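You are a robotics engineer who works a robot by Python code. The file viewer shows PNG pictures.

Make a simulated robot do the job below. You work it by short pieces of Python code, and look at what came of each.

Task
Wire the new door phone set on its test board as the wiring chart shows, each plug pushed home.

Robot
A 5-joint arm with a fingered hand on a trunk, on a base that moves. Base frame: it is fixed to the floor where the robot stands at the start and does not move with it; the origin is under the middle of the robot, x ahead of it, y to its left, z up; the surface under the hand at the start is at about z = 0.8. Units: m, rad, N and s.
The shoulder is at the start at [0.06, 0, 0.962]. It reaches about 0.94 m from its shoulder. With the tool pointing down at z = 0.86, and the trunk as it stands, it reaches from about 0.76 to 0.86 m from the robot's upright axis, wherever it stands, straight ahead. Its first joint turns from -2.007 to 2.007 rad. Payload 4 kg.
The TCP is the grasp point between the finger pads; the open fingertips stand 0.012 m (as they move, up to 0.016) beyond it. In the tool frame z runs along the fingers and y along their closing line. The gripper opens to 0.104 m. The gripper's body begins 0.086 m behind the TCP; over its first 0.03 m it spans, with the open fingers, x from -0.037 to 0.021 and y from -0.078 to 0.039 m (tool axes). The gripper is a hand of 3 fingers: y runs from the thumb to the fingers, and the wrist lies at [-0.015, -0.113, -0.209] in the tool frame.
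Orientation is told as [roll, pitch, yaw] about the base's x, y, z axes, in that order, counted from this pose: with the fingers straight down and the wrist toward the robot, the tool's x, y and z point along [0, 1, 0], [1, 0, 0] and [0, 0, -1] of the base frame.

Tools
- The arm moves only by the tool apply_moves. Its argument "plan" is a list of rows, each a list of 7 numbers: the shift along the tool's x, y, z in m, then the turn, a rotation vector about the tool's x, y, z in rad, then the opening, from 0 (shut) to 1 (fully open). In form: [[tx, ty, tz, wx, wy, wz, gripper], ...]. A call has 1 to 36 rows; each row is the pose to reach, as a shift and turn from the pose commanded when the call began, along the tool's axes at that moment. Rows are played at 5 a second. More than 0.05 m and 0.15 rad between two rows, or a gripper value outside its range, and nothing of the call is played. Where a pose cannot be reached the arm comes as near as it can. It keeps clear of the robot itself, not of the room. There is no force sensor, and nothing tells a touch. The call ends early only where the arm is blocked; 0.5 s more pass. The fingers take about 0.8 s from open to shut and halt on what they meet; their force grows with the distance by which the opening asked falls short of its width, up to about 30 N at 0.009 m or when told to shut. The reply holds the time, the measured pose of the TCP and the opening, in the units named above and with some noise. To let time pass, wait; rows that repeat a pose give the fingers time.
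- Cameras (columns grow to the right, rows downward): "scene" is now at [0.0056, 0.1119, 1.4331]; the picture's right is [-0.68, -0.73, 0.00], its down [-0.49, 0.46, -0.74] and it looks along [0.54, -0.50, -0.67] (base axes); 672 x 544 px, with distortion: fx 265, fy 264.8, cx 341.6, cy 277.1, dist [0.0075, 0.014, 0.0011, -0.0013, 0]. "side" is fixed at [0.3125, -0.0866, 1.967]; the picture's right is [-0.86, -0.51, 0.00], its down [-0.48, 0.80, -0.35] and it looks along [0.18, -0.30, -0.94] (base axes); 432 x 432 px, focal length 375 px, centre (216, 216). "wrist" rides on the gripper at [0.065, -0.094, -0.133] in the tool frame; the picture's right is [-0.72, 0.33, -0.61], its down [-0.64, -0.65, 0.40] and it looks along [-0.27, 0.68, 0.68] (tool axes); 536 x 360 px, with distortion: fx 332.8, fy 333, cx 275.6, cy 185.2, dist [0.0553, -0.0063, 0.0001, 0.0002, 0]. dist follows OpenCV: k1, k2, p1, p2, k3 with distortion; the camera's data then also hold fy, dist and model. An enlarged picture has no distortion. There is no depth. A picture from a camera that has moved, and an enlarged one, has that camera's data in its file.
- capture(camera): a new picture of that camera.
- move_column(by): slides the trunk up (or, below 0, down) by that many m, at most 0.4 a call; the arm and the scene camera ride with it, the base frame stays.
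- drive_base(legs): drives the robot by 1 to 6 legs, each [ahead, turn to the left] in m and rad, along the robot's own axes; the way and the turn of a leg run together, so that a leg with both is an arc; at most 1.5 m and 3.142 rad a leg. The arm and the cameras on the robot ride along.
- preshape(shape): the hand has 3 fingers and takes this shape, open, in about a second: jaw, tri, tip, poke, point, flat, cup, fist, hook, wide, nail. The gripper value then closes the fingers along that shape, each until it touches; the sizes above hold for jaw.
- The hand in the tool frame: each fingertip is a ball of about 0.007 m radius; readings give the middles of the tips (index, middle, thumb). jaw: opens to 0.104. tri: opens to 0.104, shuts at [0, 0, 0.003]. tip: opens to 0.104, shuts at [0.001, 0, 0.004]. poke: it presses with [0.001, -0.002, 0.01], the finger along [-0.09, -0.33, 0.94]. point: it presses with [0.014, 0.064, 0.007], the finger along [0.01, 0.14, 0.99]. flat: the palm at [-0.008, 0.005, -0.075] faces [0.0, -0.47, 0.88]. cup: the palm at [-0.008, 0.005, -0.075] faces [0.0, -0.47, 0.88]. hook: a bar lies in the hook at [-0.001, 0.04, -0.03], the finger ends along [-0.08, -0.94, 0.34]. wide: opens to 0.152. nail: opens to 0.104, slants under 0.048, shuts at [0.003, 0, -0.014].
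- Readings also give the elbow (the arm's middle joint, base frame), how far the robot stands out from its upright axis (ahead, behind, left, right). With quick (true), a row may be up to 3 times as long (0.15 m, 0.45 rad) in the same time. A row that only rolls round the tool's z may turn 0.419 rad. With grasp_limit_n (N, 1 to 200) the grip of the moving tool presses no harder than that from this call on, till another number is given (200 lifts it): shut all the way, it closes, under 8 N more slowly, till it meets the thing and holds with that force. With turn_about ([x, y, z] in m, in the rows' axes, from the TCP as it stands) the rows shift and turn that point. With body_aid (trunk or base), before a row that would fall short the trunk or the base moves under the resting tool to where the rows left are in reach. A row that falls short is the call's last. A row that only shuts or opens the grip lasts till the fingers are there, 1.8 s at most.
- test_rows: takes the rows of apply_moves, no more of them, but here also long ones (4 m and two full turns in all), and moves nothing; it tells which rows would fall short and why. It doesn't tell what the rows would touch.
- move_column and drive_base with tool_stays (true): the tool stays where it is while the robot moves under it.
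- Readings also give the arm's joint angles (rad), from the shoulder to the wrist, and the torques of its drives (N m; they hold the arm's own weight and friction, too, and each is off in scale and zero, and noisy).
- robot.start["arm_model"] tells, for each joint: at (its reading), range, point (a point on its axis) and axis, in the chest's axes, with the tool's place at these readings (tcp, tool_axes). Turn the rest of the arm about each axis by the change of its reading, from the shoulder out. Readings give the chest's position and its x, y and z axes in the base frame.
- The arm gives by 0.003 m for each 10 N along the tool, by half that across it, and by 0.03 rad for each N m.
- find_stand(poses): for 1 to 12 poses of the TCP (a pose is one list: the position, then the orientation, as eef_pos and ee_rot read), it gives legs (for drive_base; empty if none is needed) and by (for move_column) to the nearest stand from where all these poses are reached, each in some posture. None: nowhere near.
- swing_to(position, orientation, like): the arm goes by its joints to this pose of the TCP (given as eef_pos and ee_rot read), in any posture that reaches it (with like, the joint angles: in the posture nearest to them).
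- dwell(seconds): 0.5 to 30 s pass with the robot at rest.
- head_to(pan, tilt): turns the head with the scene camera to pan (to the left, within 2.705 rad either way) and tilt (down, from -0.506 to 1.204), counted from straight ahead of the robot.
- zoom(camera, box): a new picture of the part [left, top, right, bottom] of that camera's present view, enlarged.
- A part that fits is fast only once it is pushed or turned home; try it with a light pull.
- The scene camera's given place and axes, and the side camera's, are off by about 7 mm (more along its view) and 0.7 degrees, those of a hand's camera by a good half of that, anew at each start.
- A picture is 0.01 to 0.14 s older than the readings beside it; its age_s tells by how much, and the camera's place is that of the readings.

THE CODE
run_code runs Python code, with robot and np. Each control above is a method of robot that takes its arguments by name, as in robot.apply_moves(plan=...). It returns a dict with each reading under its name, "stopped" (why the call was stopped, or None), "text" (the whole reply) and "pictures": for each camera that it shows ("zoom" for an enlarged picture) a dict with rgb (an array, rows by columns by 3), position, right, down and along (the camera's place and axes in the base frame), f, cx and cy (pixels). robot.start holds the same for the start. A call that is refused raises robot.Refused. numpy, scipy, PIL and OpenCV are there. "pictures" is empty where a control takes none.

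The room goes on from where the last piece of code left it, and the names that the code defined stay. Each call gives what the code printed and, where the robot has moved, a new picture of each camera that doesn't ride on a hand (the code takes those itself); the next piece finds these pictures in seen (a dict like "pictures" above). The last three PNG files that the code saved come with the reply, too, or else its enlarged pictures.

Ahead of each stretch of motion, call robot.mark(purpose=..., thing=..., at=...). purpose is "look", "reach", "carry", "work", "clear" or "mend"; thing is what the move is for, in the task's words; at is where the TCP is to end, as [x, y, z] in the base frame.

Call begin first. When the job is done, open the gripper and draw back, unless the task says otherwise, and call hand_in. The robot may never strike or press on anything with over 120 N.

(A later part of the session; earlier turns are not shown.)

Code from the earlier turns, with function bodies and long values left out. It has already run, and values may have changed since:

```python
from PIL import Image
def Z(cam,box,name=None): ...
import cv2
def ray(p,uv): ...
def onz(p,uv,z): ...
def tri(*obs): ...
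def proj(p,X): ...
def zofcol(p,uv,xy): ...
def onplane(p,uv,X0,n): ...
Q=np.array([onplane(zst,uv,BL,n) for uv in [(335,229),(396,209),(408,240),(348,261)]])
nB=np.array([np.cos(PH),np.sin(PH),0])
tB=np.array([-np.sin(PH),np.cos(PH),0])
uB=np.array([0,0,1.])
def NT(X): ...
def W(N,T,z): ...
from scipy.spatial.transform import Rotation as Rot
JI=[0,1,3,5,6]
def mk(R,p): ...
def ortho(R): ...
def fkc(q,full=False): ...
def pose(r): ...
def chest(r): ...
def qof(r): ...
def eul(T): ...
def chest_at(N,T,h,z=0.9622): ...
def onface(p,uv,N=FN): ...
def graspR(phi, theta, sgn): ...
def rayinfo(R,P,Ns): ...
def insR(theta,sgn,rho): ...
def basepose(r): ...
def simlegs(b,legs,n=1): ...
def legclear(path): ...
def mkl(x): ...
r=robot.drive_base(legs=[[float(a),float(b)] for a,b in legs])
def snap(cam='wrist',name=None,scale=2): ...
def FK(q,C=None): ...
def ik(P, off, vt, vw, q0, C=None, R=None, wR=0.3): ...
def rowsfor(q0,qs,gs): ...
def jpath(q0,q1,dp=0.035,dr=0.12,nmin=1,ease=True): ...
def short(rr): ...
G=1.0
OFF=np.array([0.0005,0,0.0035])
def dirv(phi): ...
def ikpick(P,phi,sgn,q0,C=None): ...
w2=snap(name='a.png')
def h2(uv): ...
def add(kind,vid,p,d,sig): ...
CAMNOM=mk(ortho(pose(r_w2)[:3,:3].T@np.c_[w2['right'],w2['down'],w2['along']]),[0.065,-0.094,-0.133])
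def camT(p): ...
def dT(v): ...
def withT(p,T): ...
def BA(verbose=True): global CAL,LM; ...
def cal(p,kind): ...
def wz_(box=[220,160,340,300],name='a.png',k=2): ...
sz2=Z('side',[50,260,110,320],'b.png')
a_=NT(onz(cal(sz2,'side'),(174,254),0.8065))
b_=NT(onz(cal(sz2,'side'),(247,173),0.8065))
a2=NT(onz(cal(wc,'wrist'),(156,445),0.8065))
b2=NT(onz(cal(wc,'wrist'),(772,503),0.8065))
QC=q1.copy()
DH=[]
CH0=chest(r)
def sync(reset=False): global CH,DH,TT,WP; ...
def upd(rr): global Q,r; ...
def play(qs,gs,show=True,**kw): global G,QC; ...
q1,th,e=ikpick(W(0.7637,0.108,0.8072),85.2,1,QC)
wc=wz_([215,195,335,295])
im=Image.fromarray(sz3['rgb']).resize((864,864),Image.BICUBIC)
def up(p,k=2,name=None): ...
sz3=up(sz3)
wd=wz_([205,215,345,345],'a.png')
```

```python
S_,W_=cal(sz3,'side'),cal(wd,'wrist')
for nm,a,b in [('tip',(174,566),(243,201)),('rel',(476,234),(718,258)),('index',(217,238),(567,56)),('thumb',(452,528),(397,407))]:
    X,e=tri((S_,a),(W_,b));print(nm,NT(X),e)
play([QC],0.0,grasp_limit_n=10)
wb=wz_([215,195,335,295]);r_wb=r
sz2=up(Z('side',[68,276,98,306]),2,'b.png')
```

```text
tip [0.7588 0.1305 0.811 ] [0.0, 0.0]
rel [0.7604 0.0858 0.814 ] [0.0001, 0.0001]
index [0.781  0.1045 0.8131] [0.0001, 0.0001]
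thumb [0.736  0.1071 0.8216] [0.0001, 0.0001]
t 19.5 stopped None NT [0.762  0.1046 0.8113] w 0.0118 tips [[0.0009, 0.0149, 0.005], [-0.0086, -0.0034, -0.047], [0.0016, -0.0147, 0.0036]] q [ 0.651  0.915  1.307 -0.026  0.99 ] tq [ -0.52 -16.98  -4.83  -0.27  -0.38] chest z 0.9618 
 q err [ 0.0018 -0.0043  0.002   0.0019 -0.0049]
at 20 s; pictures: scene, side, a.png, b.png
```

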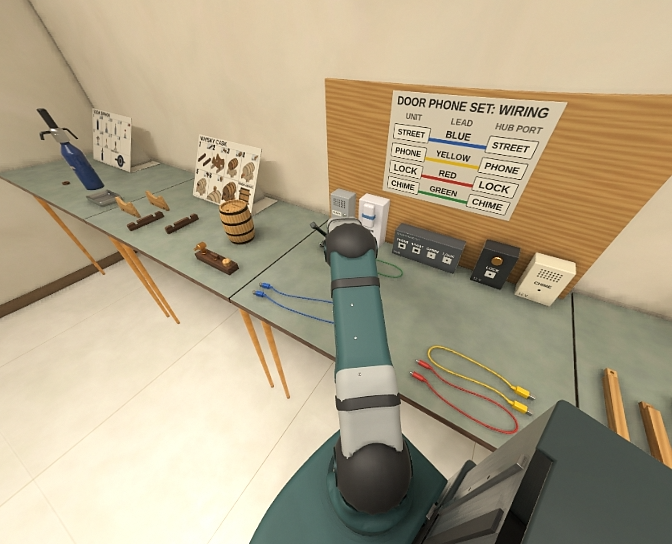

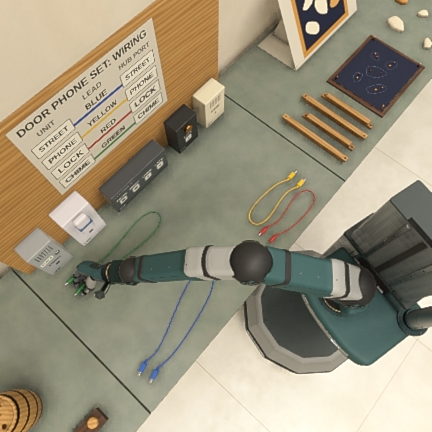

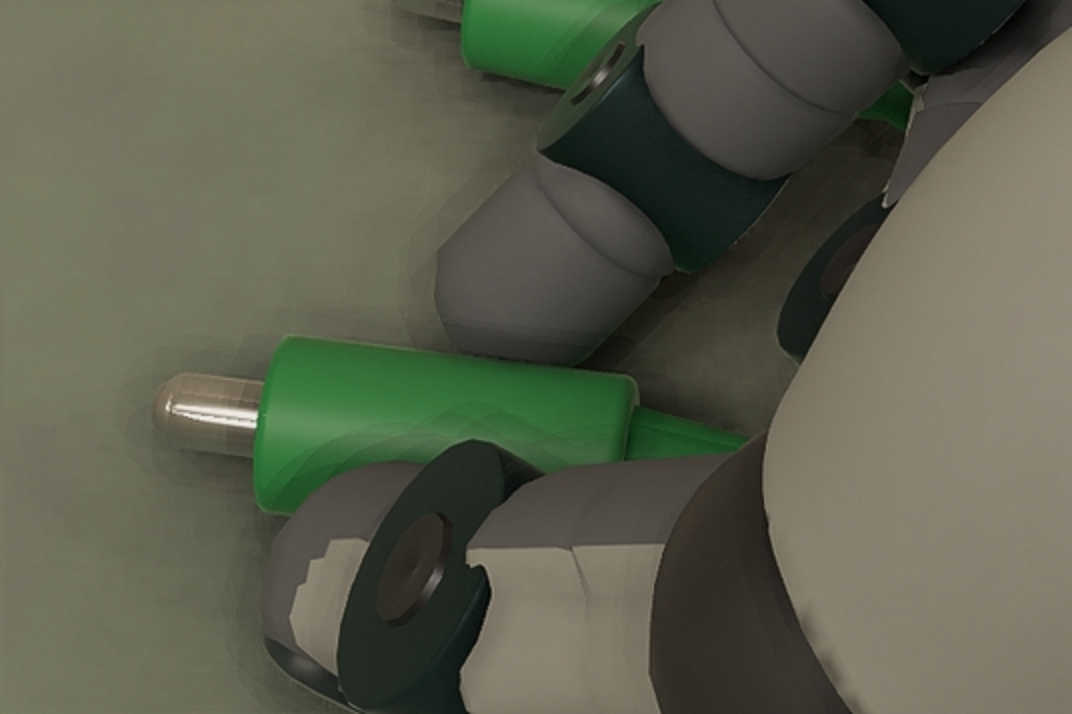

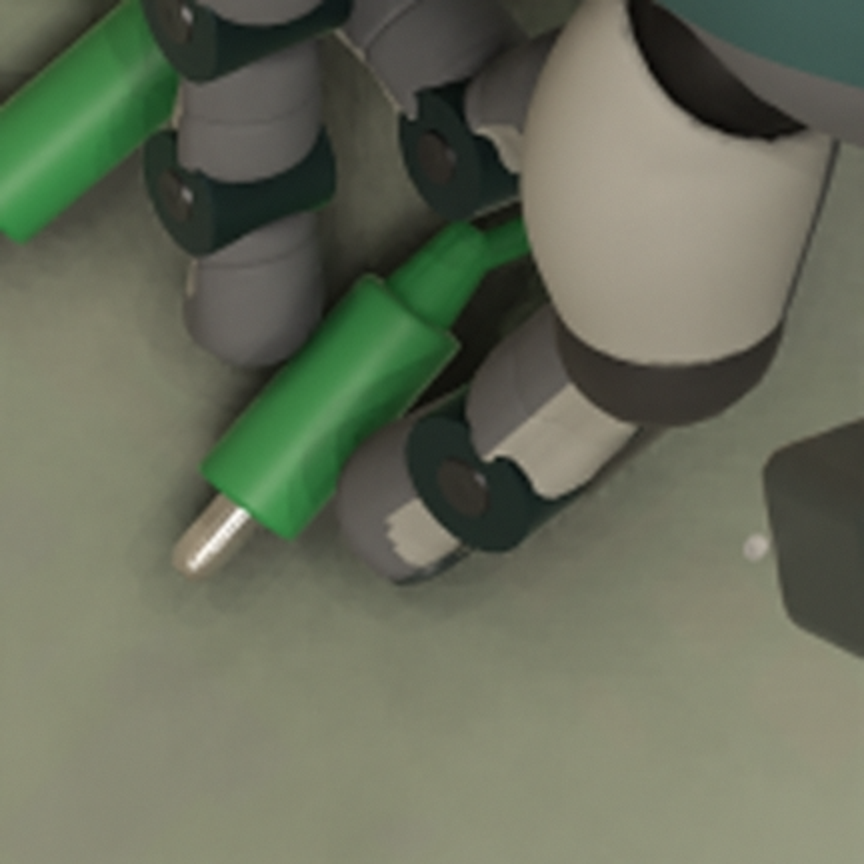

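```python
robot.mark(purpose='carry',thing='green lead plug to CHIME unit',at=list(W(0.84,-0.63,0.85)))
DH=DH[:2];CH=CH0.copy();CH[:3,3]+=np.mean(DH,0)
P0=(FK(QC)@np.r_[OFF,1])[:3]
qs=[];q=QC
for dz in (0.005,0.012,0.022,0.035,0.05):
    q,th,e=ikpick(P0+[0,0,dz],85.2,1,q);qs.append(q)
play(qs,0.0)
print(sync(),NT((TT@np.r_[OFF,1])[:3]))
wb2=wz_([215,195,335,295])
sz2=up(Z('side',[60,266,104,310]),2,'b.png')
def wtool(p): return withT(p,CAMNOM@dT(CAL['wrist']))
for nm,uv,x in [('PIP disc',(641,338),0.012),('PIP out',(662,311),0.010),('DIP disc',(578,400),0.011),('MCP back',(800,207),0.012)]:
    print(nm,onplane(wtool(w2),h2(uv),np.array([x,0,0]),np.array([1.,0,0])))
```

```text
t 21.0 stopped None NT [0.7625 0.1037 0.86  ] w 0.0096 tips [[0.0012, 0.0113, 0.0043], [-0.0078, -0.0027, -0.0548], [0.0008, -0.012, 0.0034]] q [0.651 0.838 1.295 0.063 0.99 ] tq [ -0.68 -19.04  -6.07  -0.75  -0.19] chest z 0.9618 
 q err [ 0.0018 -0.0011 -0.0031  0.0038 -0.0049]
([[0.0002, 0.0011, 0.0011], [-0.0008, -0.0005, 0.0012]], array([-0.0024, -0.0016,  0.0002])) [0.7634 0.1077 0.8575]
PIP disc [ 0.012   0.0292 -0.0378]
PIP out [ 0.01    0.0414 -0.0394]
DIP disc [ 0.011   0.0191 -0.0176]
MCP back [ 0.012   0.044  -0.0805]
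at 21 s; pictures: scene, side, a.png, b.png
```

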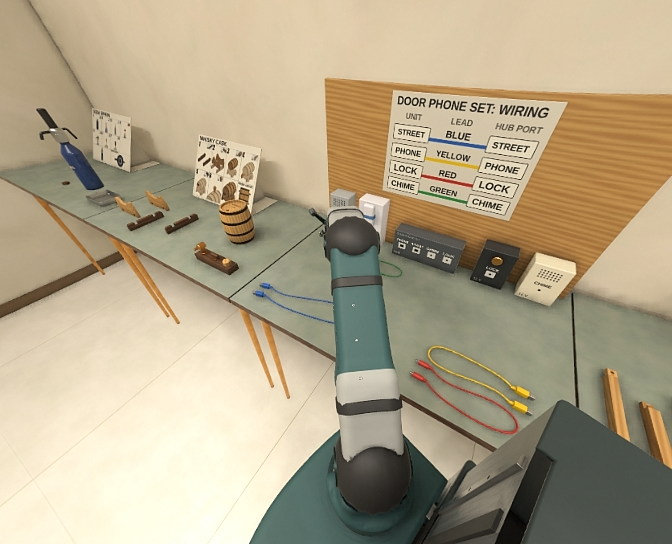

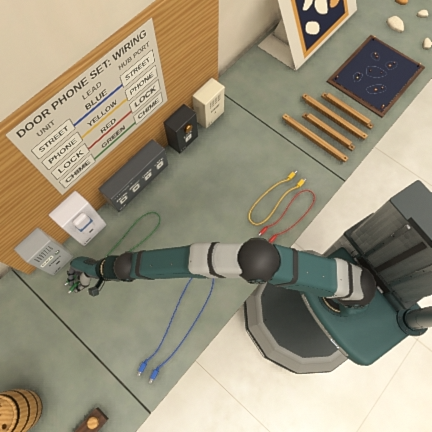

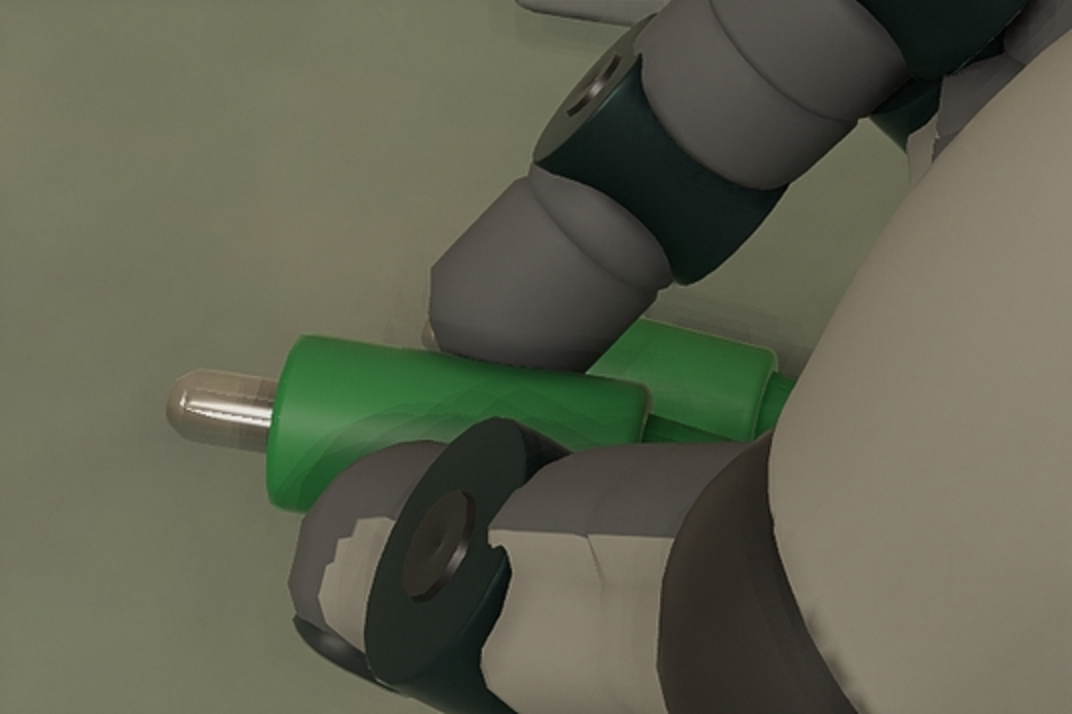

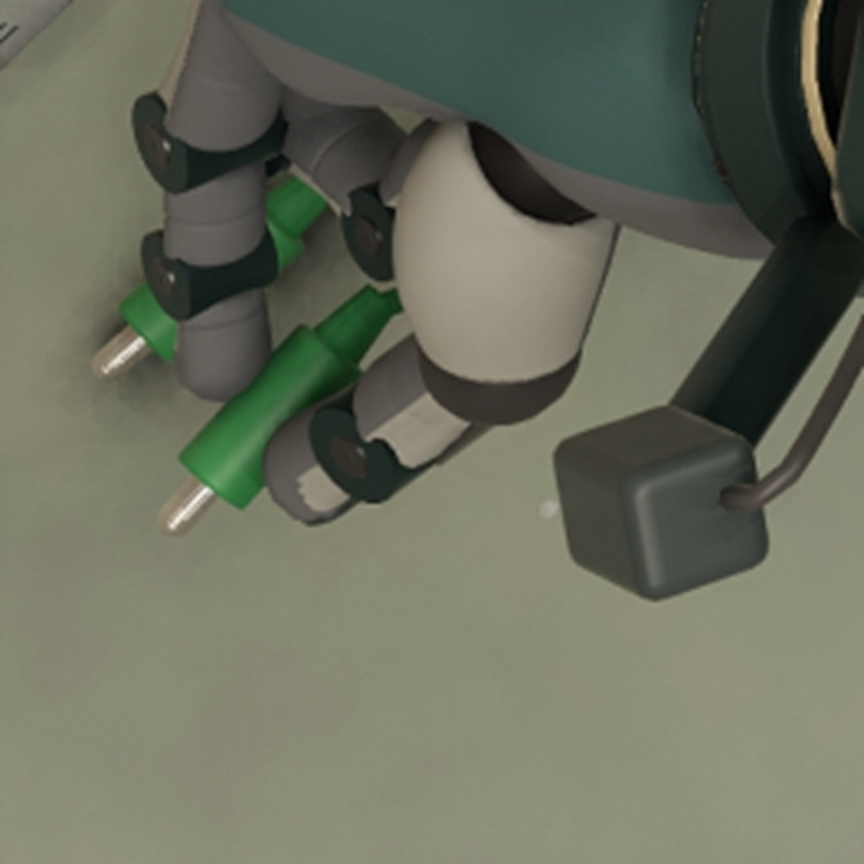

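```python
S_,W_=cal(sz2,'side'),cal(wb2,'wrist')
zc=(TT@np.r_[OFF,1])[2]-0.001
a_=onz(S_,(163,530),zc);b_=onz(S_,(388,297),zc);print(NT(a_),NT(b_),np.degrees(np.arctan2(*NT(a_-b_)[1::-1])))
print('tri tip',NT(tri((S_,(163,530)),(W_,(167,402)))[0]),NT(onz(W_,(167,402),zc)))
pT=TT[:3,:3].T@(a_-b_);pT/=np.linalg.norm(pT)
tipT=OFF+0.0225*pT;print(pT,tipT,proj(wtool(wb2),tipT))
# hand model: spheres in tool frame
HS=np.array([[0.001,0.012,0.004,.008],[0.001,-0.012,0.0035,.009],[0.002,0.021,-0.018,.011],[0.003,0.03,-0.038,.012],[0.008,0.03,-0.08,.014],[-0.014,0.03,-0.08,.014],[-0.012,0.028,-0.036,.011],[-0.01,0.005,-0.03,.009],
 [0.004,-0.03,-0.045,.018],[-0.005,-0.035,-0.08,.024],[-0.008,0.0,-0.11,.03],[-0.012,-0.04,-0.125,.036],[-0.015,-0.079,-0.165,.045],[-0.015,-0.113,-0.209,.052],[0.069,-0.103,-0.142,.024]])
BOX=[(0.857,1,0.05,0.135,0.8,0.98),(0.857,1,-0.09,0.01,0.8,0.99),(0.838,1,-0.068,-0.015,0.875,0.975),(0.859,1,-0.385,-0.148,0.8,0.912),(0.861,1,-0.535,-0.445,0.8,0.945),(0.848,1,-0.505,-0.475,0.885,0.915),(0.862,1,-0.68,-0.58,0.8,0.945),(0.915,1,-0.76,0.2,0.8,1.45)]
def clear(T):
    X=np.array([NT(T[:3,:3]@h[:3]+T[:3,3]) for h in HS]);rad=HS[:,3]
    tb=X[:,2]-rad-0.8015
    db=np.min([np.linalg.norm(np.maximum(0,np.maximum(np.array(b[::2])-X,X-np.array(b[1::2]))),axis=1)-rad for b in BOX],0)
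    return round(tb.min(),4),int(tb.argmin()),round(db.min(),4),int(db.argmin())
from scipy.interpolate import CubicSpline,PchipInterpolator
def dirv(phi,pit=0): return np.cos(np.radians(pit))*(np.cos(np.radians(phi))*nB+np.sin(np.radians(phi))*tB)+np.sin(np.radians(pit))*uB
def iktip(P,phi,q0,pit=0,C=None):
    q,e=ik(P,tipT,pT,dirv(phi,pit),q0,C); return q,np.abs(e).max()
def resample(qd,dp=0.03,dr=0.10):
    qd=np.array(qd);Ts=[fkc(q) for q in qd]
    d=np.array([max(np.linalg.norm(A[:3,3]-B[:3,3])/dp,Rot.from_matrix(A[:3,:3].T@B[:3,:3]).magnitude()/dr) for A,B in zip(Ts,Ts[1:])])
    S=np.r_[0,np.cumsum(d)];n=int(np.ceil(S[-1]))+1;s=np.arange(1,n+1)/n
    if n>3: s=0.45*s+0.55*(3*s**2-2*s**3)
    return [np.array([np.interp(a*S[-1],S,qd[:,j]) for j in range(5)]) for a in s]
def tippath(vias,q0,n=40):
    T=FK(q0);v=NT(T[:3,:3]@pT);st=np.r_[NT((T@np.r_[tipT,1])[:3]),np.degrees(np.arctan2(v[1],v[0])),np.degrees(np.arcsin(v[2]))]
    V=np.array([st]+[list(v)+[0]*(5-len(v)) for v in vias]);d=np.r_[0,np.cumsum(np.linalg.norm(np.diff(V[:,:3],axis=0),axis=1)+1e-4)]
    f=PchipInterpolator(d,V);qd=[q0];em=0
    for a in np.linspace(0,d[-1],n)[1:]:
        x=f(a);q,e=iktip(W(*x[:3]),x[3],qd[-1],x[4]);qd.append(q);em=max(em,e)
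    return qd,em
uC=NT(LM['uC'])
qd,em=tippath([(0.73,0.05,0.90,78),(0.68,-0.2,0.91,45),(0.67,-0.48,0.90,12),(0.73,-0.63,0.87,0.5),(uC[0]-0.02,uC[1],uC[2],0.5)],QC)
qs=resample(qd,0.034,0.11);print(em,len(qs))
for q in qs[::3]+[qs[-1]]: print(q,NT(FK(q)[:3,3]),clear(FK(q)))
qh,e=iktip(W(uC[0]+0.009,uC[1],uC[2]),0.5,qs[-1]);print(qh,e,clear(FK(qh)),[NT(v) for v in FK(qh)[:3,:3].T])
print(robot.test_rows(plan=rowsfor(QC,qs,[0]*len(qs)))['text'])
```

```text
[0.76   0.1305 0.8565] [0.7616 0.0851 0.8565] 91.92770815661345
tri tip [0.7595 0.1302 0.8579] [0.7606 0.1307 0.8565]
[ 0.7284 -0.1172  0.6751] [ 0.0169 -0.0026  0.0187] [175.658  369.6935]
2.2047417247552667e-09 29
[0.6544 0.8111 1.3144 0.1069 1.0291] [0.759  0.0969 0.8655] (np.float64(0.0532), 0, np.float64(0.0559), 5)
[0.6823 0.6788 1.4098 0.2808 1.1788] [0.7381 0.0561 0.892 ] (np.float64(0.0776), 0, np.float64(0.0564), 4)
[0.7546 0.4864 1.6438 0.3601 1.3723] [ 0.7081 -0.0249  0.9062] (np.float64(0.0899), 0, np.float64(0.091), 4)
[0.8781 0.2856 1.9146 0.3528 1.5205] [ 0.6785 -0.1288  0.9109] (np.float64(0.0935), 0, np.float64(0.152), 3)
[1.0657 0.1284 2.1157 0.3372 1.6101] [ 0.6601 -0.2454  0.9119] (np.float64(0.094), 0, np.float64(0.1816), 2)
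[1.3009 0.0503 2.2191 0.3252 1.66  ] [ 0.6502 -0.3665  0.9087] (np.float64(0.0905), 0, np.float64(0.1951), 0)
[1.5424 0.0666 2.2226 0.3032 1.6511] [ 0.6456 -0.4844  0.9022] (np.float64(0.084), 0, np.float64(0.1906), 0)
[1.7204 0.2195 2.0789 0.2848 1.6167] [ 0.6682 -0.5883  0.8871] (np.float64(0.0691), 0, np.float64(0.1811), 1)
[1.739  0.4482 1.8083 0.338  1.6593] [ 0.7348 -0.6315  0.8652] (np.float64(0.047), 0, np.float64(0.1138), 1)
[1.6962 0.6236 1.5462 0.4363 1.7092] [ 0.8017 -0.6319  0.8549] (np.float64(0.0365), 0, np.float64(0.0469), 1)
[1.6869 0.667  1.4776 0.4639 1.7201] [ 0.8174 -0.6318  0.8526] (np.float64(0.0341), 0, np.float64(0.0311), 1)
[1.6712 0.7457 1.3377 0.529  1.7383] 1.8892492854037291e-13 (np.float64(0.034), 0, np.float64(0.0021), 1) [array([ 0.7325, -0.4645,  0.4977]), array([-0.1102, -0.8023, -0.5867]), array([ 0.6718,  0.3749, -0.6388])]
every row is in reach
fingertips at the last pose, as now bent (base frame): [[0.687, -0.781, 0.845], [0.642, -0.779, 0.886], [0.693, -0.764, 0.859]]
at 21 s; pictures: scene, side
```

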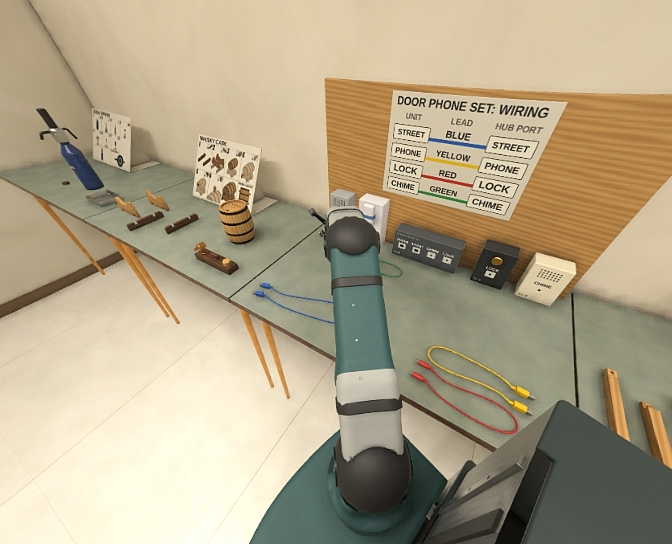

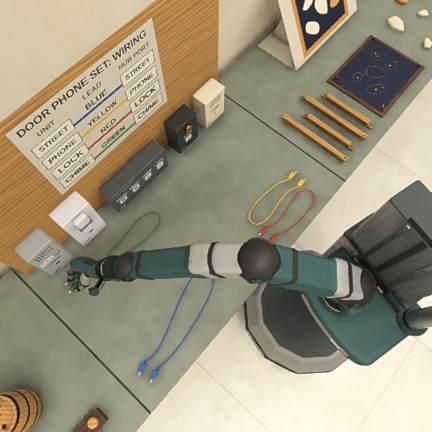

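```python
play(qs,0.0)
print(sync(True),NT((TT@np.r_[tipT,1])[:3]))
we=wz_([170,170,330,300])
def zat(cam,X,half,name,k=2):
    base=cal(snap(cam),cam);c=proj(base,X);H,Wd=base['rgb'].shape[:2]
    hx=half;hy=half*H/Wd
    return up(Z(cam,[int(round(c[0]-hx)),int(round(c[1]-hy)),int(round(c[0]+hx)),int(round(c[1]+hy))]),k,name)
se=zat('side',LM['uC']-0.025*nB,16,'b.png')
ce=zat('scene',LM['uC']-0.025*nB,22,'c.png',1)
```

```text
t 27.8 stopped None NT [ 0.8179 -0.6309  0.8532] w 0.0101 tips [[0.0012, 0.0113, 0.0043], [-0.0081, -0.0027, -0.0557], [0.0008, -0.012, 0.0034]] q [1.688 0.668 1.475 0.461 1.714] tq [ -0.2  -17.27  -5.78  -0.65  -0.29] chest z 0.9618 
 q err [ 0.0011  0.001  -0.0026 -0.0029 -0.0061]
([[0.0019, 0.0028, 0.0023], [0.0006, 0.0013, 0.0015]], array([-0.0016, -0.0033,  0.0022])) [ 0.8436 -0.6288  0.8516]
at 28 s; pictures: scene, side, a.png, b.png, c.png
```

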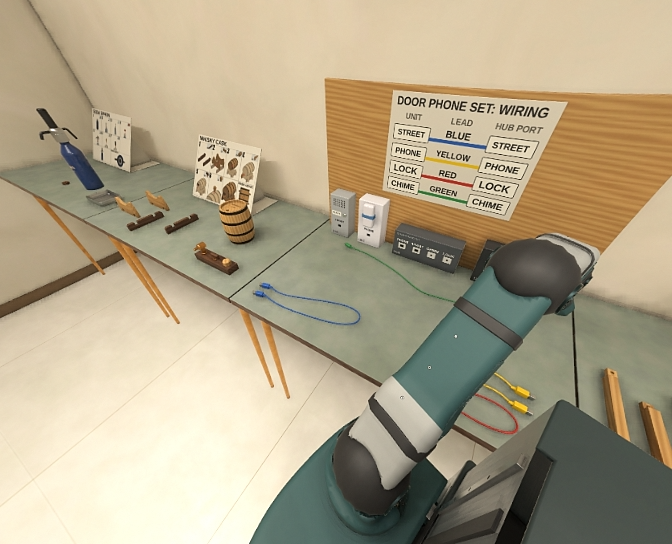

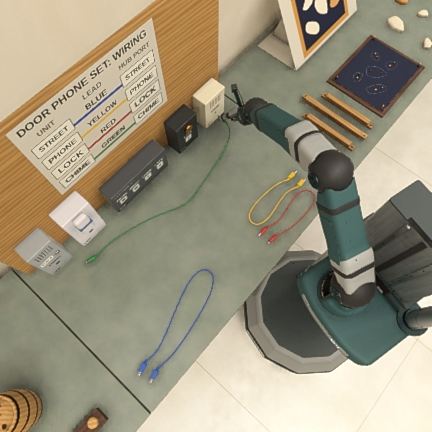

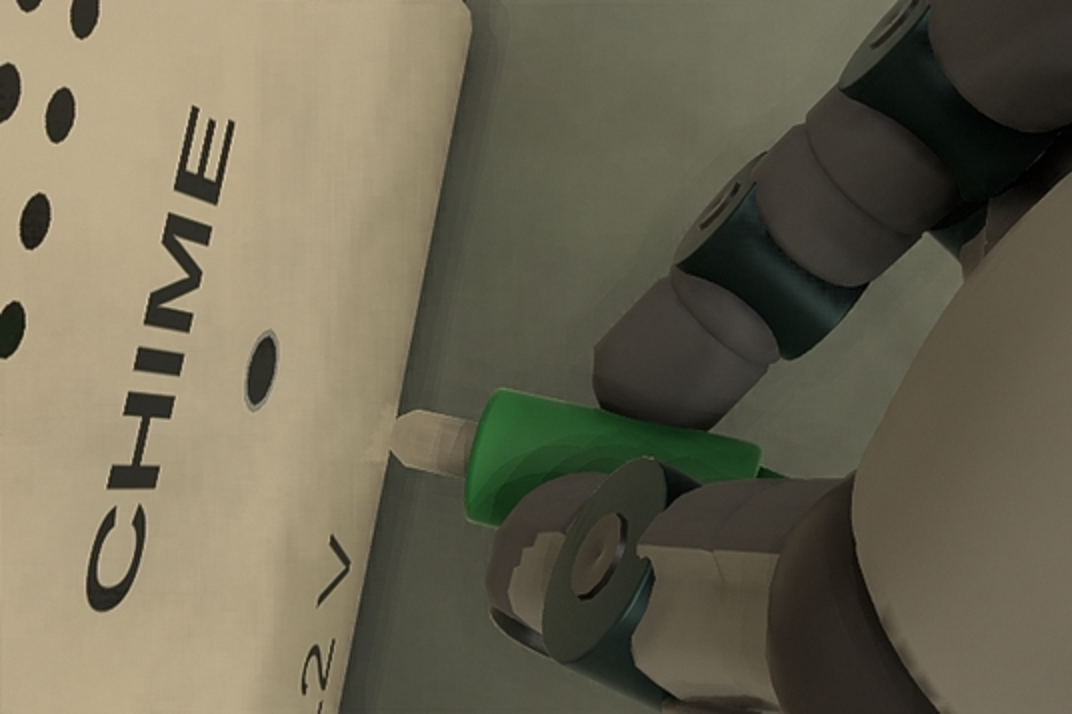

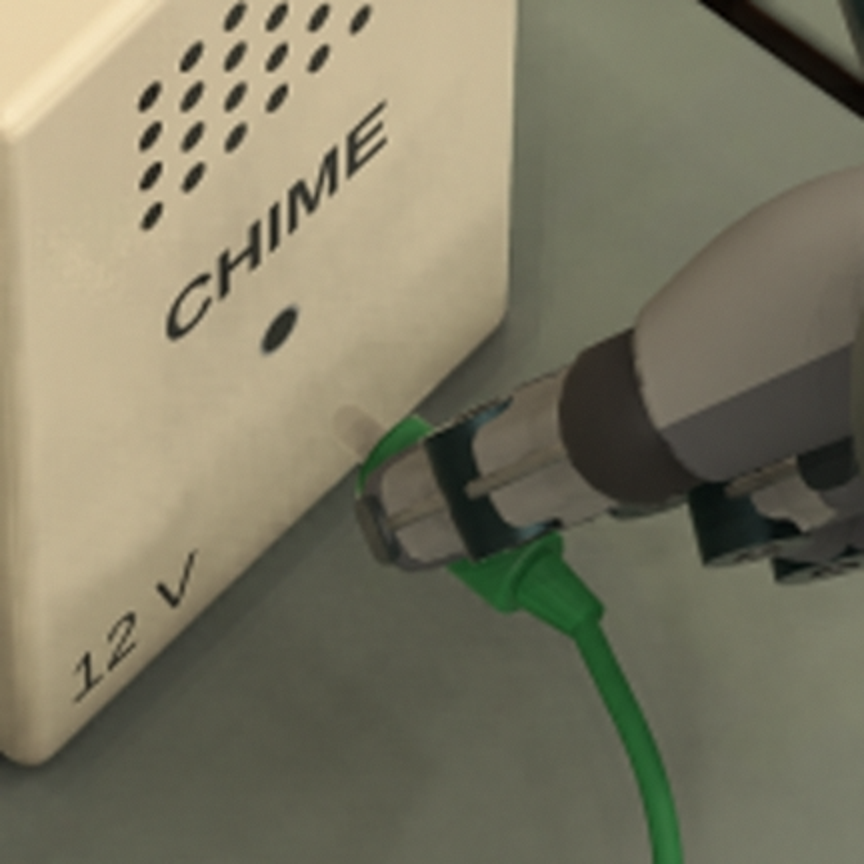

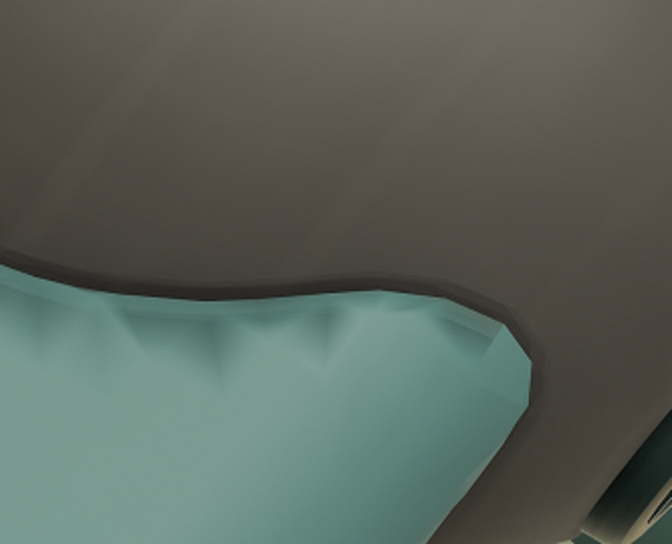

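```python
S_,W_=cal(se,'side'),cal(we,'wrist')
tip,e1=tri((S_,(338,409)),(W_,(390,436)));port,e2=tri((S_,(279,330)),(W_,(262,370)))
print(NT(tip),e1,NT(port),e2,NT(port-tip))
def plane(p,a,b):
    o,d1=ray(p,a);_,d2=ray(p,b);n=np.cross(d1,d2);return n/np.linalg.norm(n)
nw=plane(W_,(390,436),(751,505));ns=plane(S_,(338,409),(589,618))
d=np.cross(nw,ns);d*=np.sign(d@nB)/np.linalg.norm(d);v=NT(d);print(v,np.degrees(np.arctan2(v[1],v[0])),np.degrees(np.arcsin(v[2])))
def outline(p,tip,d,prof,col=(255,0,0),img=None):
    img=p['rgb'].copy() if img is None else img
    a=np.cross(d,uB);a/=np.linalg.norm(a);b=np.cross(a,d)
    for s,rad in prof:
        pts=np.array([proj(p,tip-s*d+rad*(np.cos(t)*a+np.sin(t)*b)) for t in np.linspace(0,2*np.pi,40)])
        cv2.polylines(img,[np.round((pts-0.5)*16).astype(np.int32)],False,col,1,cv2.LINE_AA,4)
    return img
PROF=[(0,0.001),(0.002,0.00275),(0.009,0.00275),(0.0095,0.0065),(0.0345,0.0065),(0.045,0.0027)]
Image.fromarray(outline(W_,tip,dirv(0.5),PROF)).save('a.png');Image.fromarray(outline(S_,tip,dirv(0.5),PROF)).save('b.png')
print('BL,BR',NT(onz(S_,(35,768),0.802)),NT(onz(S_,(507,318),0.802)), NT(tri((S_,(507,315)),(W_,(470,15)))[0]))
```

```text
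[ 0.8465 -0.6261  0.8514] [0.0018, 0.0018] [ 0.8611 -0.6305  0.8502] [0.0017, 0.0017] [ 0.0145 -0.0044 -0.0011]
[ 0.9978 -0.0168  0.0643] -0.9625955118168431 3.6847132307155714
BL,BR [ 0.8639 -0.5825  0.802 ] [ 0.8643 -0.679   0.802 ] [ 0.8614 -0.6782  0.805 ]
at 28 s; pictures: a.png, b.png
```

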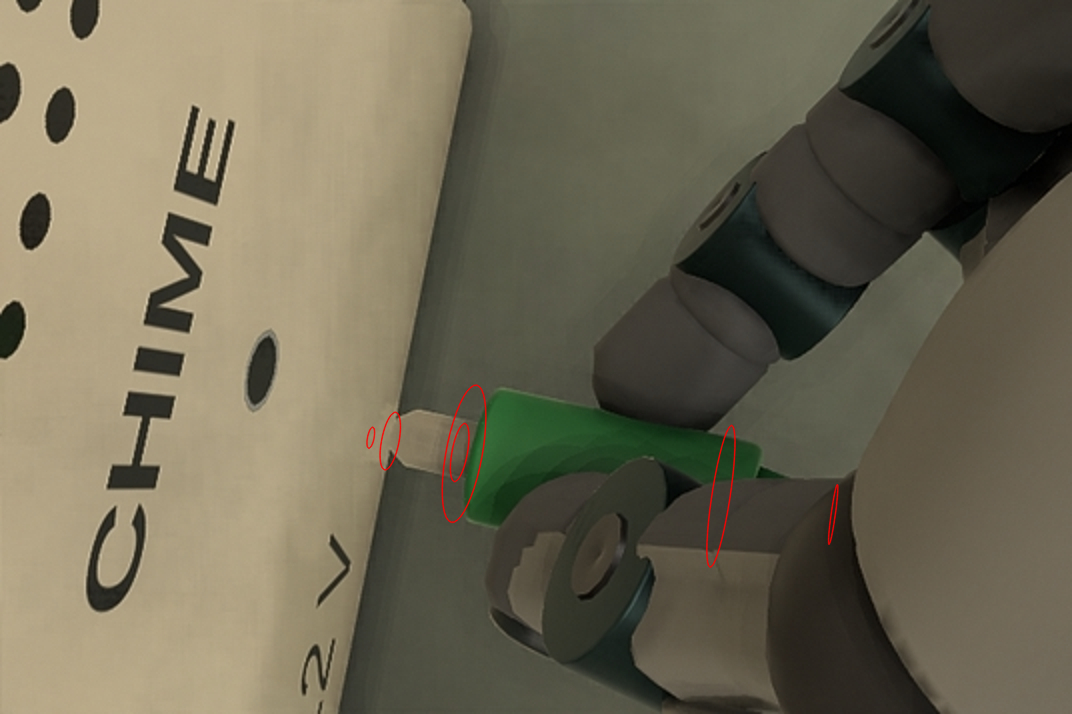

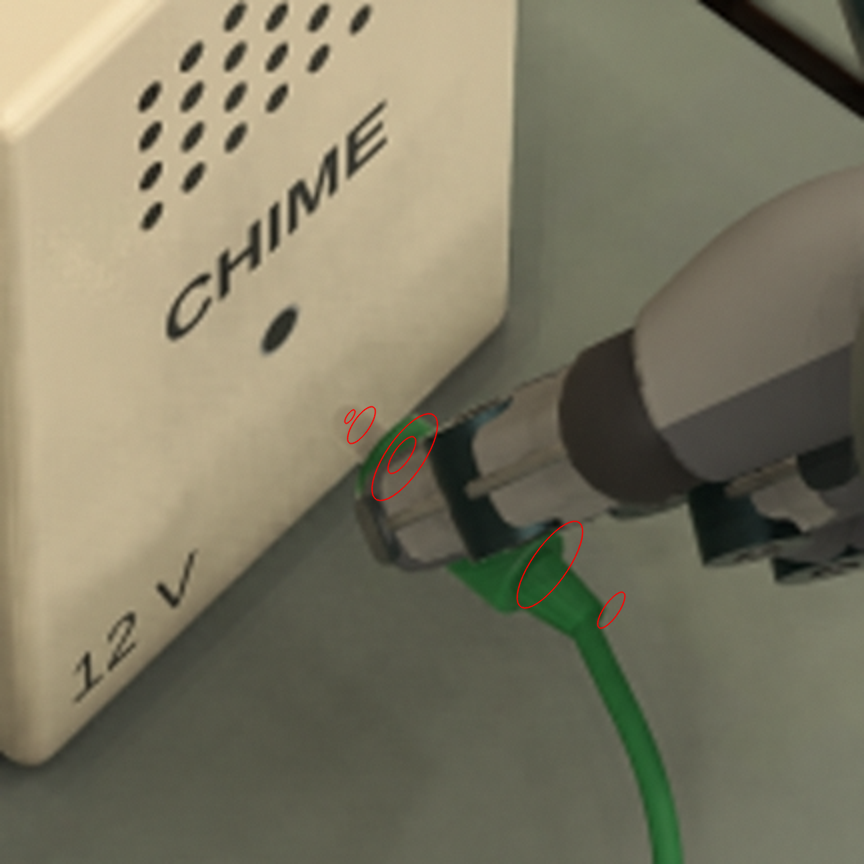

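```python
def curtip():
    T=FK(QC);v=NT(T[:3,:3]@pT);return (T@np.r_[tipT,1])[:3],np.degrees(np.arctan2(v[1],v[0])),np.degrees(np.arcsin(v[2]))
print(curtip())
pT=TT[:3,:3].T@dirv(-0.7,2.7);tipT=OFF+0.0225*pT
def line(d,phi=0.4,pit=0.0,n=2):
    P,ph0,pi0=curtip();qs=[];q=QC
    for k in range(1,n+1):
        a=k/n;q,e=iktip(P+a*W(*d),ph0+a*(phi-ph0),q,pi0+a*(pit-pi0));qs.append(q);assert e<1e-4
    return qs
play(line((0.012,-0.0044,-0.0011),n=3),0.0)
print(sync())
we=wz_([185,200,295,290])
se=zat('side',LM['uC']-0.02*nB,13,'b.png')
```

```text
(array([ 0.7122, -0.7745,  0.8516]), np.float64(0.49999999999997424), np.float64(3.147091081367423e-14))
t 28.7 stopped None NT [ 0.8306 -0.6365  0.8528] w 0.0101 tips [[0.0012, 0.0113, 0.0043], [-0.0081, -0.0027, -0.0557], [0.0008, -0.012, 0.0034]] q [1.688 0.721 1.363 0.565 1.698] tq [ -0.38 -18.27  -6.53  -0.59  -0.28] chest z 0.9618 
 q err [ 0.0005 -0.0019  0.0043 -0.0082  0.0008]
([[0.0012, 0.0024, 0.001], [0.0012, 0.0005, 0.001]], array([-0.0011, -0.0056, -0.0015]))
at 29 s; pictures: scene, side, a.png, b.png
```

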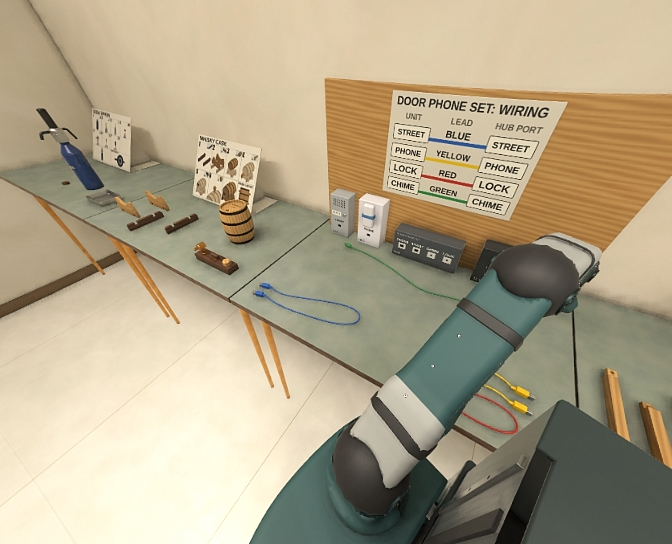

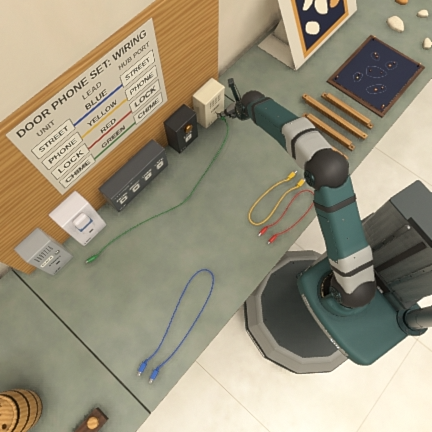

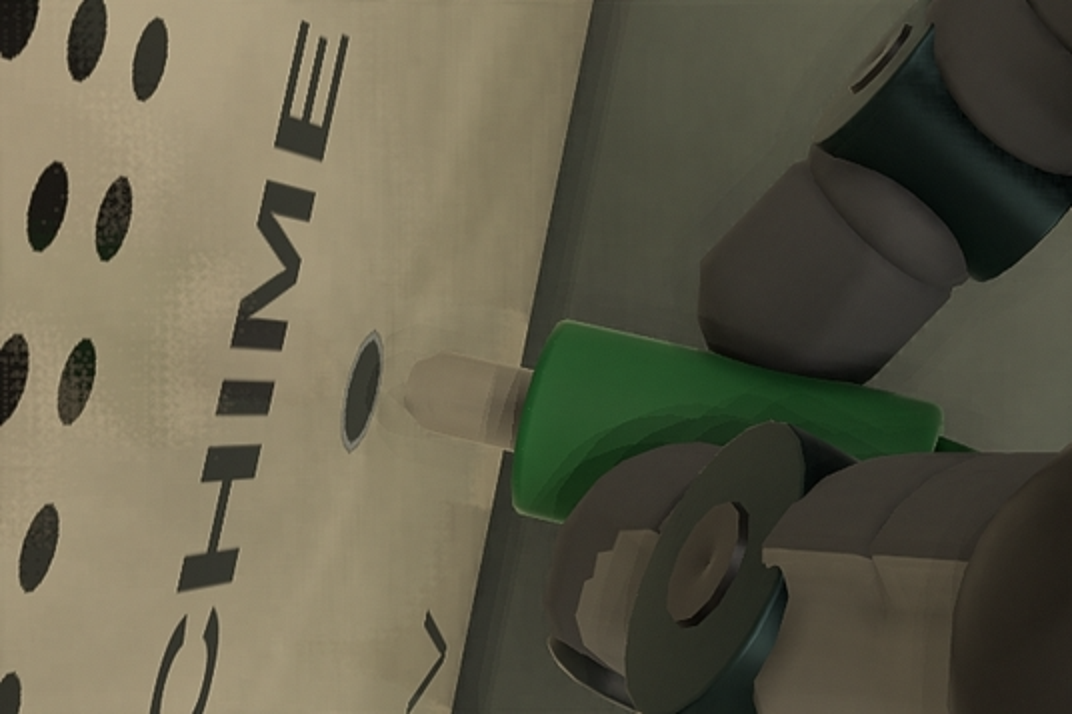

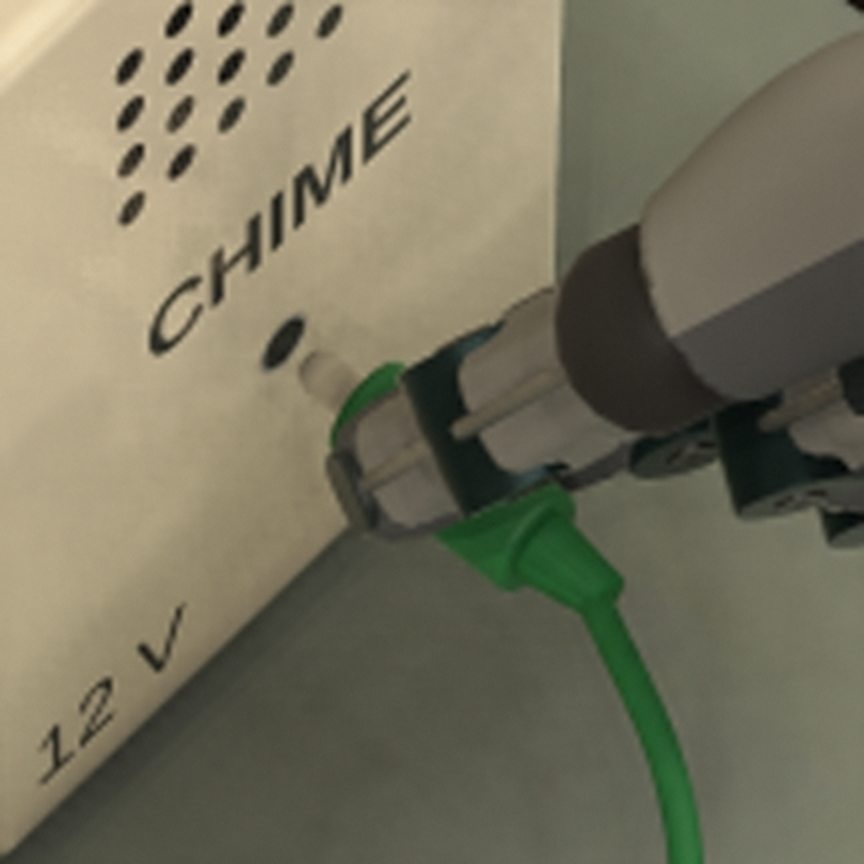

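```python
def rel(A,tipA,portA,B,tipB,portB):
    t,e1=tri((A,tipA),(B,tipB));p,e2=tri((A,portA),(B,portB));print('port',NT(p),e1,e2,'port-tip mm',NT(p-t)*1000);return NT(p-t)
def axis(A,a,b,B,c,d_):
    d=np.cross(plane(A,a,b),plane(B,c,d_));d*=np.sign(d@nB)/np.linalg.norm(d);v=NT(d);ang=np.degrees(np.arctan2(v[1],v[0])),np.degrees(np.arcsin(v[2]));print('yaw,pitch',np.round(ang,1));return d
S_,W_=cal(se,'side'),cal(we,'wrist')
d=rel(S_,(305,359),(284,343),W_,(404,386),(362,391))
axis(S_,(305,359),(603,596),W_,(404,386),(920,510))
```

```text
port [ 0.8602 -0.6305  0.8513] [0.002, 0.002] [0.0021, 0.0021] port-tip mm [2.4317 0.749  1.3201]
yaw,pitch [-2.5 -1.8]
at 29 s; pictures: none, as the robot has not moved
```

```python
robot.mark(purpose='work',thing='green plug into CHIME unit',at=list(W(0.845,-0.63,0.851)))
def lines(ds,phi=0.4,pit=0.0):
    P,_,_=curtip();qs=[];q=QC
    for d in ds:
        q,e=iktip(P+W(*d),phi,q,pit);qs.append(q);assert e<1e-4
    return qs
play(lines([(0.001,0.0007,0.001),(0.003,0.0007,0.001),(0.0055,0.0007,0.001),(0.008,0.0007,0.001)]),0.0)
print(sync())
we=wz_([185,200,295,290])
se=zat('side',LM['uC']-0.02*nB,13,'b.png')
```

```text
t 30.0 stopped None NT [ 0.8387 -0.6368  0.8558] w 0.0077 tips [[0.0011, 0.0099, 0.0044], [-0.0077, -0.0033, -0.0569], [0.0002, -0.0117, 0.003]] q [1.684 0.74  1.325 0.585 1.702] tq [ -1.28 -17.94  -7.26  -1.21  -0.17] chest z 0.9618 
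 q err [ 0.0018 -0.0037  0.0064 -0.0087 -0.0012]
([[0.0013, 0.0024, 0.0024], [0.0011, -0.0004, 0.003]], array([-0.0029, -0.0075, -0.0022]))
at 30 s; pictures: scene, side, a.png, b.png
```

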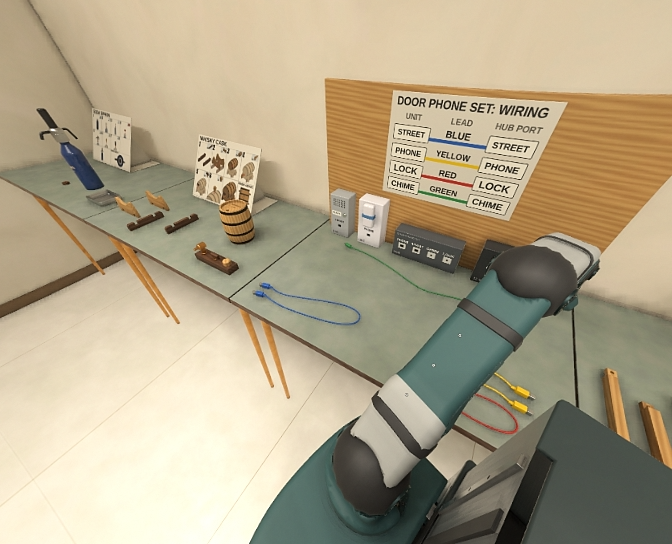

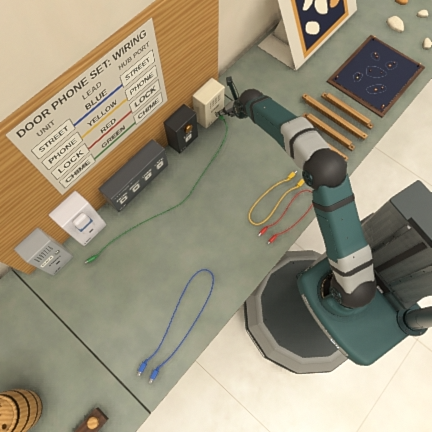

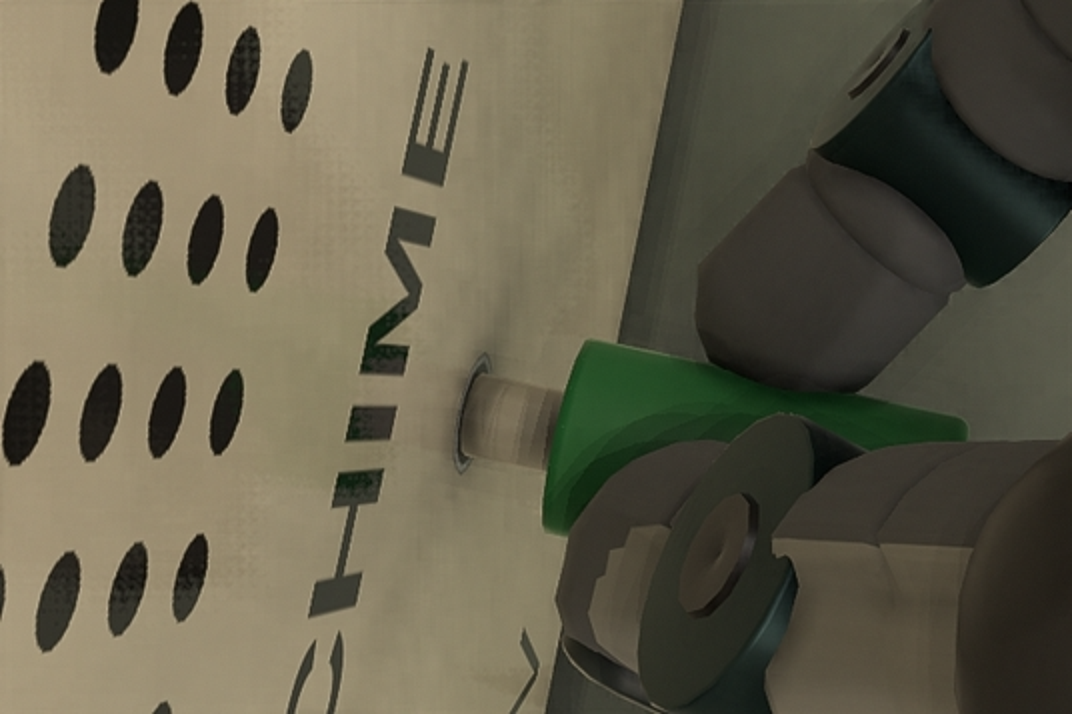

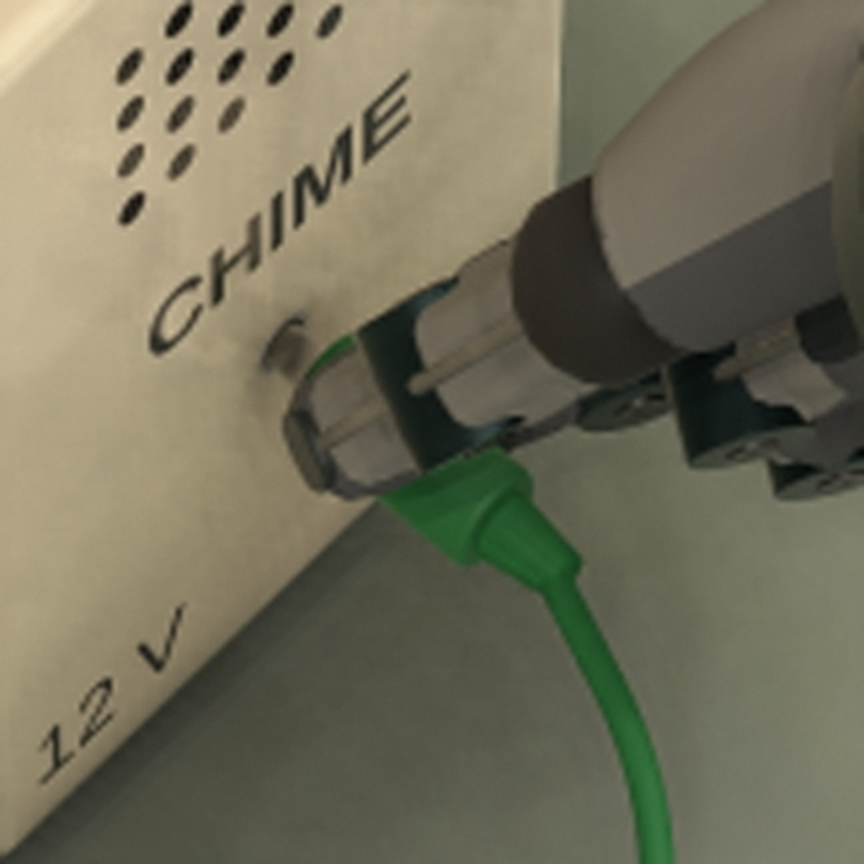

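```python
def jac(q,pt):
    J=np.zeros((3,5))
    for j in range(5):
        dq=np.zeros(5);dq[j]=1e-5
        J[:,j]=NT(((FK(q+dq)-FK(q-dq))@np.r_[pt,1])[:3])/2e-5
    return J
def tq(rr): return np.array(rr['joint torques'])[JI]
def force(dtau,pt=None):
    J=jac(QC,OFF if pt is None else pt);Wt=np.diag([1,0.6,1,2,2.])
    return -np.linalg.lstsq(Wt@J.T,Wt@dtau,rcond=None)[0]
print(jac(QC,OFF).T)
print('F on hand',force(tq(r)-np.array([-0.38,-18.27,-6.53,-0.59,-0.28])))
S_,W_=cal(se,'side'),cal(we,'wrist')
axis(S_,(284,343),(561,579),W_,(474,413),(940,516))
port,_=tri((S_,(284,343)),(W_,(474,413)))
def shift(p,X,uv):
    o,d=ray(p,uv);q=dict(p);v=X-o;q['position']=o+(v-d*(v@d));return q
S2,W2=shift(S_,port,(284,343)),shift(W_,port,(474,413))
PROF=[(0.003,0.00275),(0.009,0.00275),(0.0095,0.0065),(0.0348,0.0065),(0.045,0.0027)]
Image.fromarray(outline(W2,port+0.003*dirv(0.4),dirv(0.4),PROF)).save('a.png');Image.fromarray(outline(S2,port+0.003*dirv(0.4),dirv(0.4),PROF)).save('b.png')
```

```text
[[-0.2353 -0.6779  0.0001]
 [-0.1032  0.0415 -0.7167]
 [-0.3114  0.1254 -0.4594]
 [-0.1866  0.0751 -0.1292]
 [ 0.0211 -0.0305  0.0163]]
F on hand [-4.0221  0.0753  1.0912]
yaw,pitch [-1.8  3.5]
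at 30 s; pictures: a.png, b.png
```

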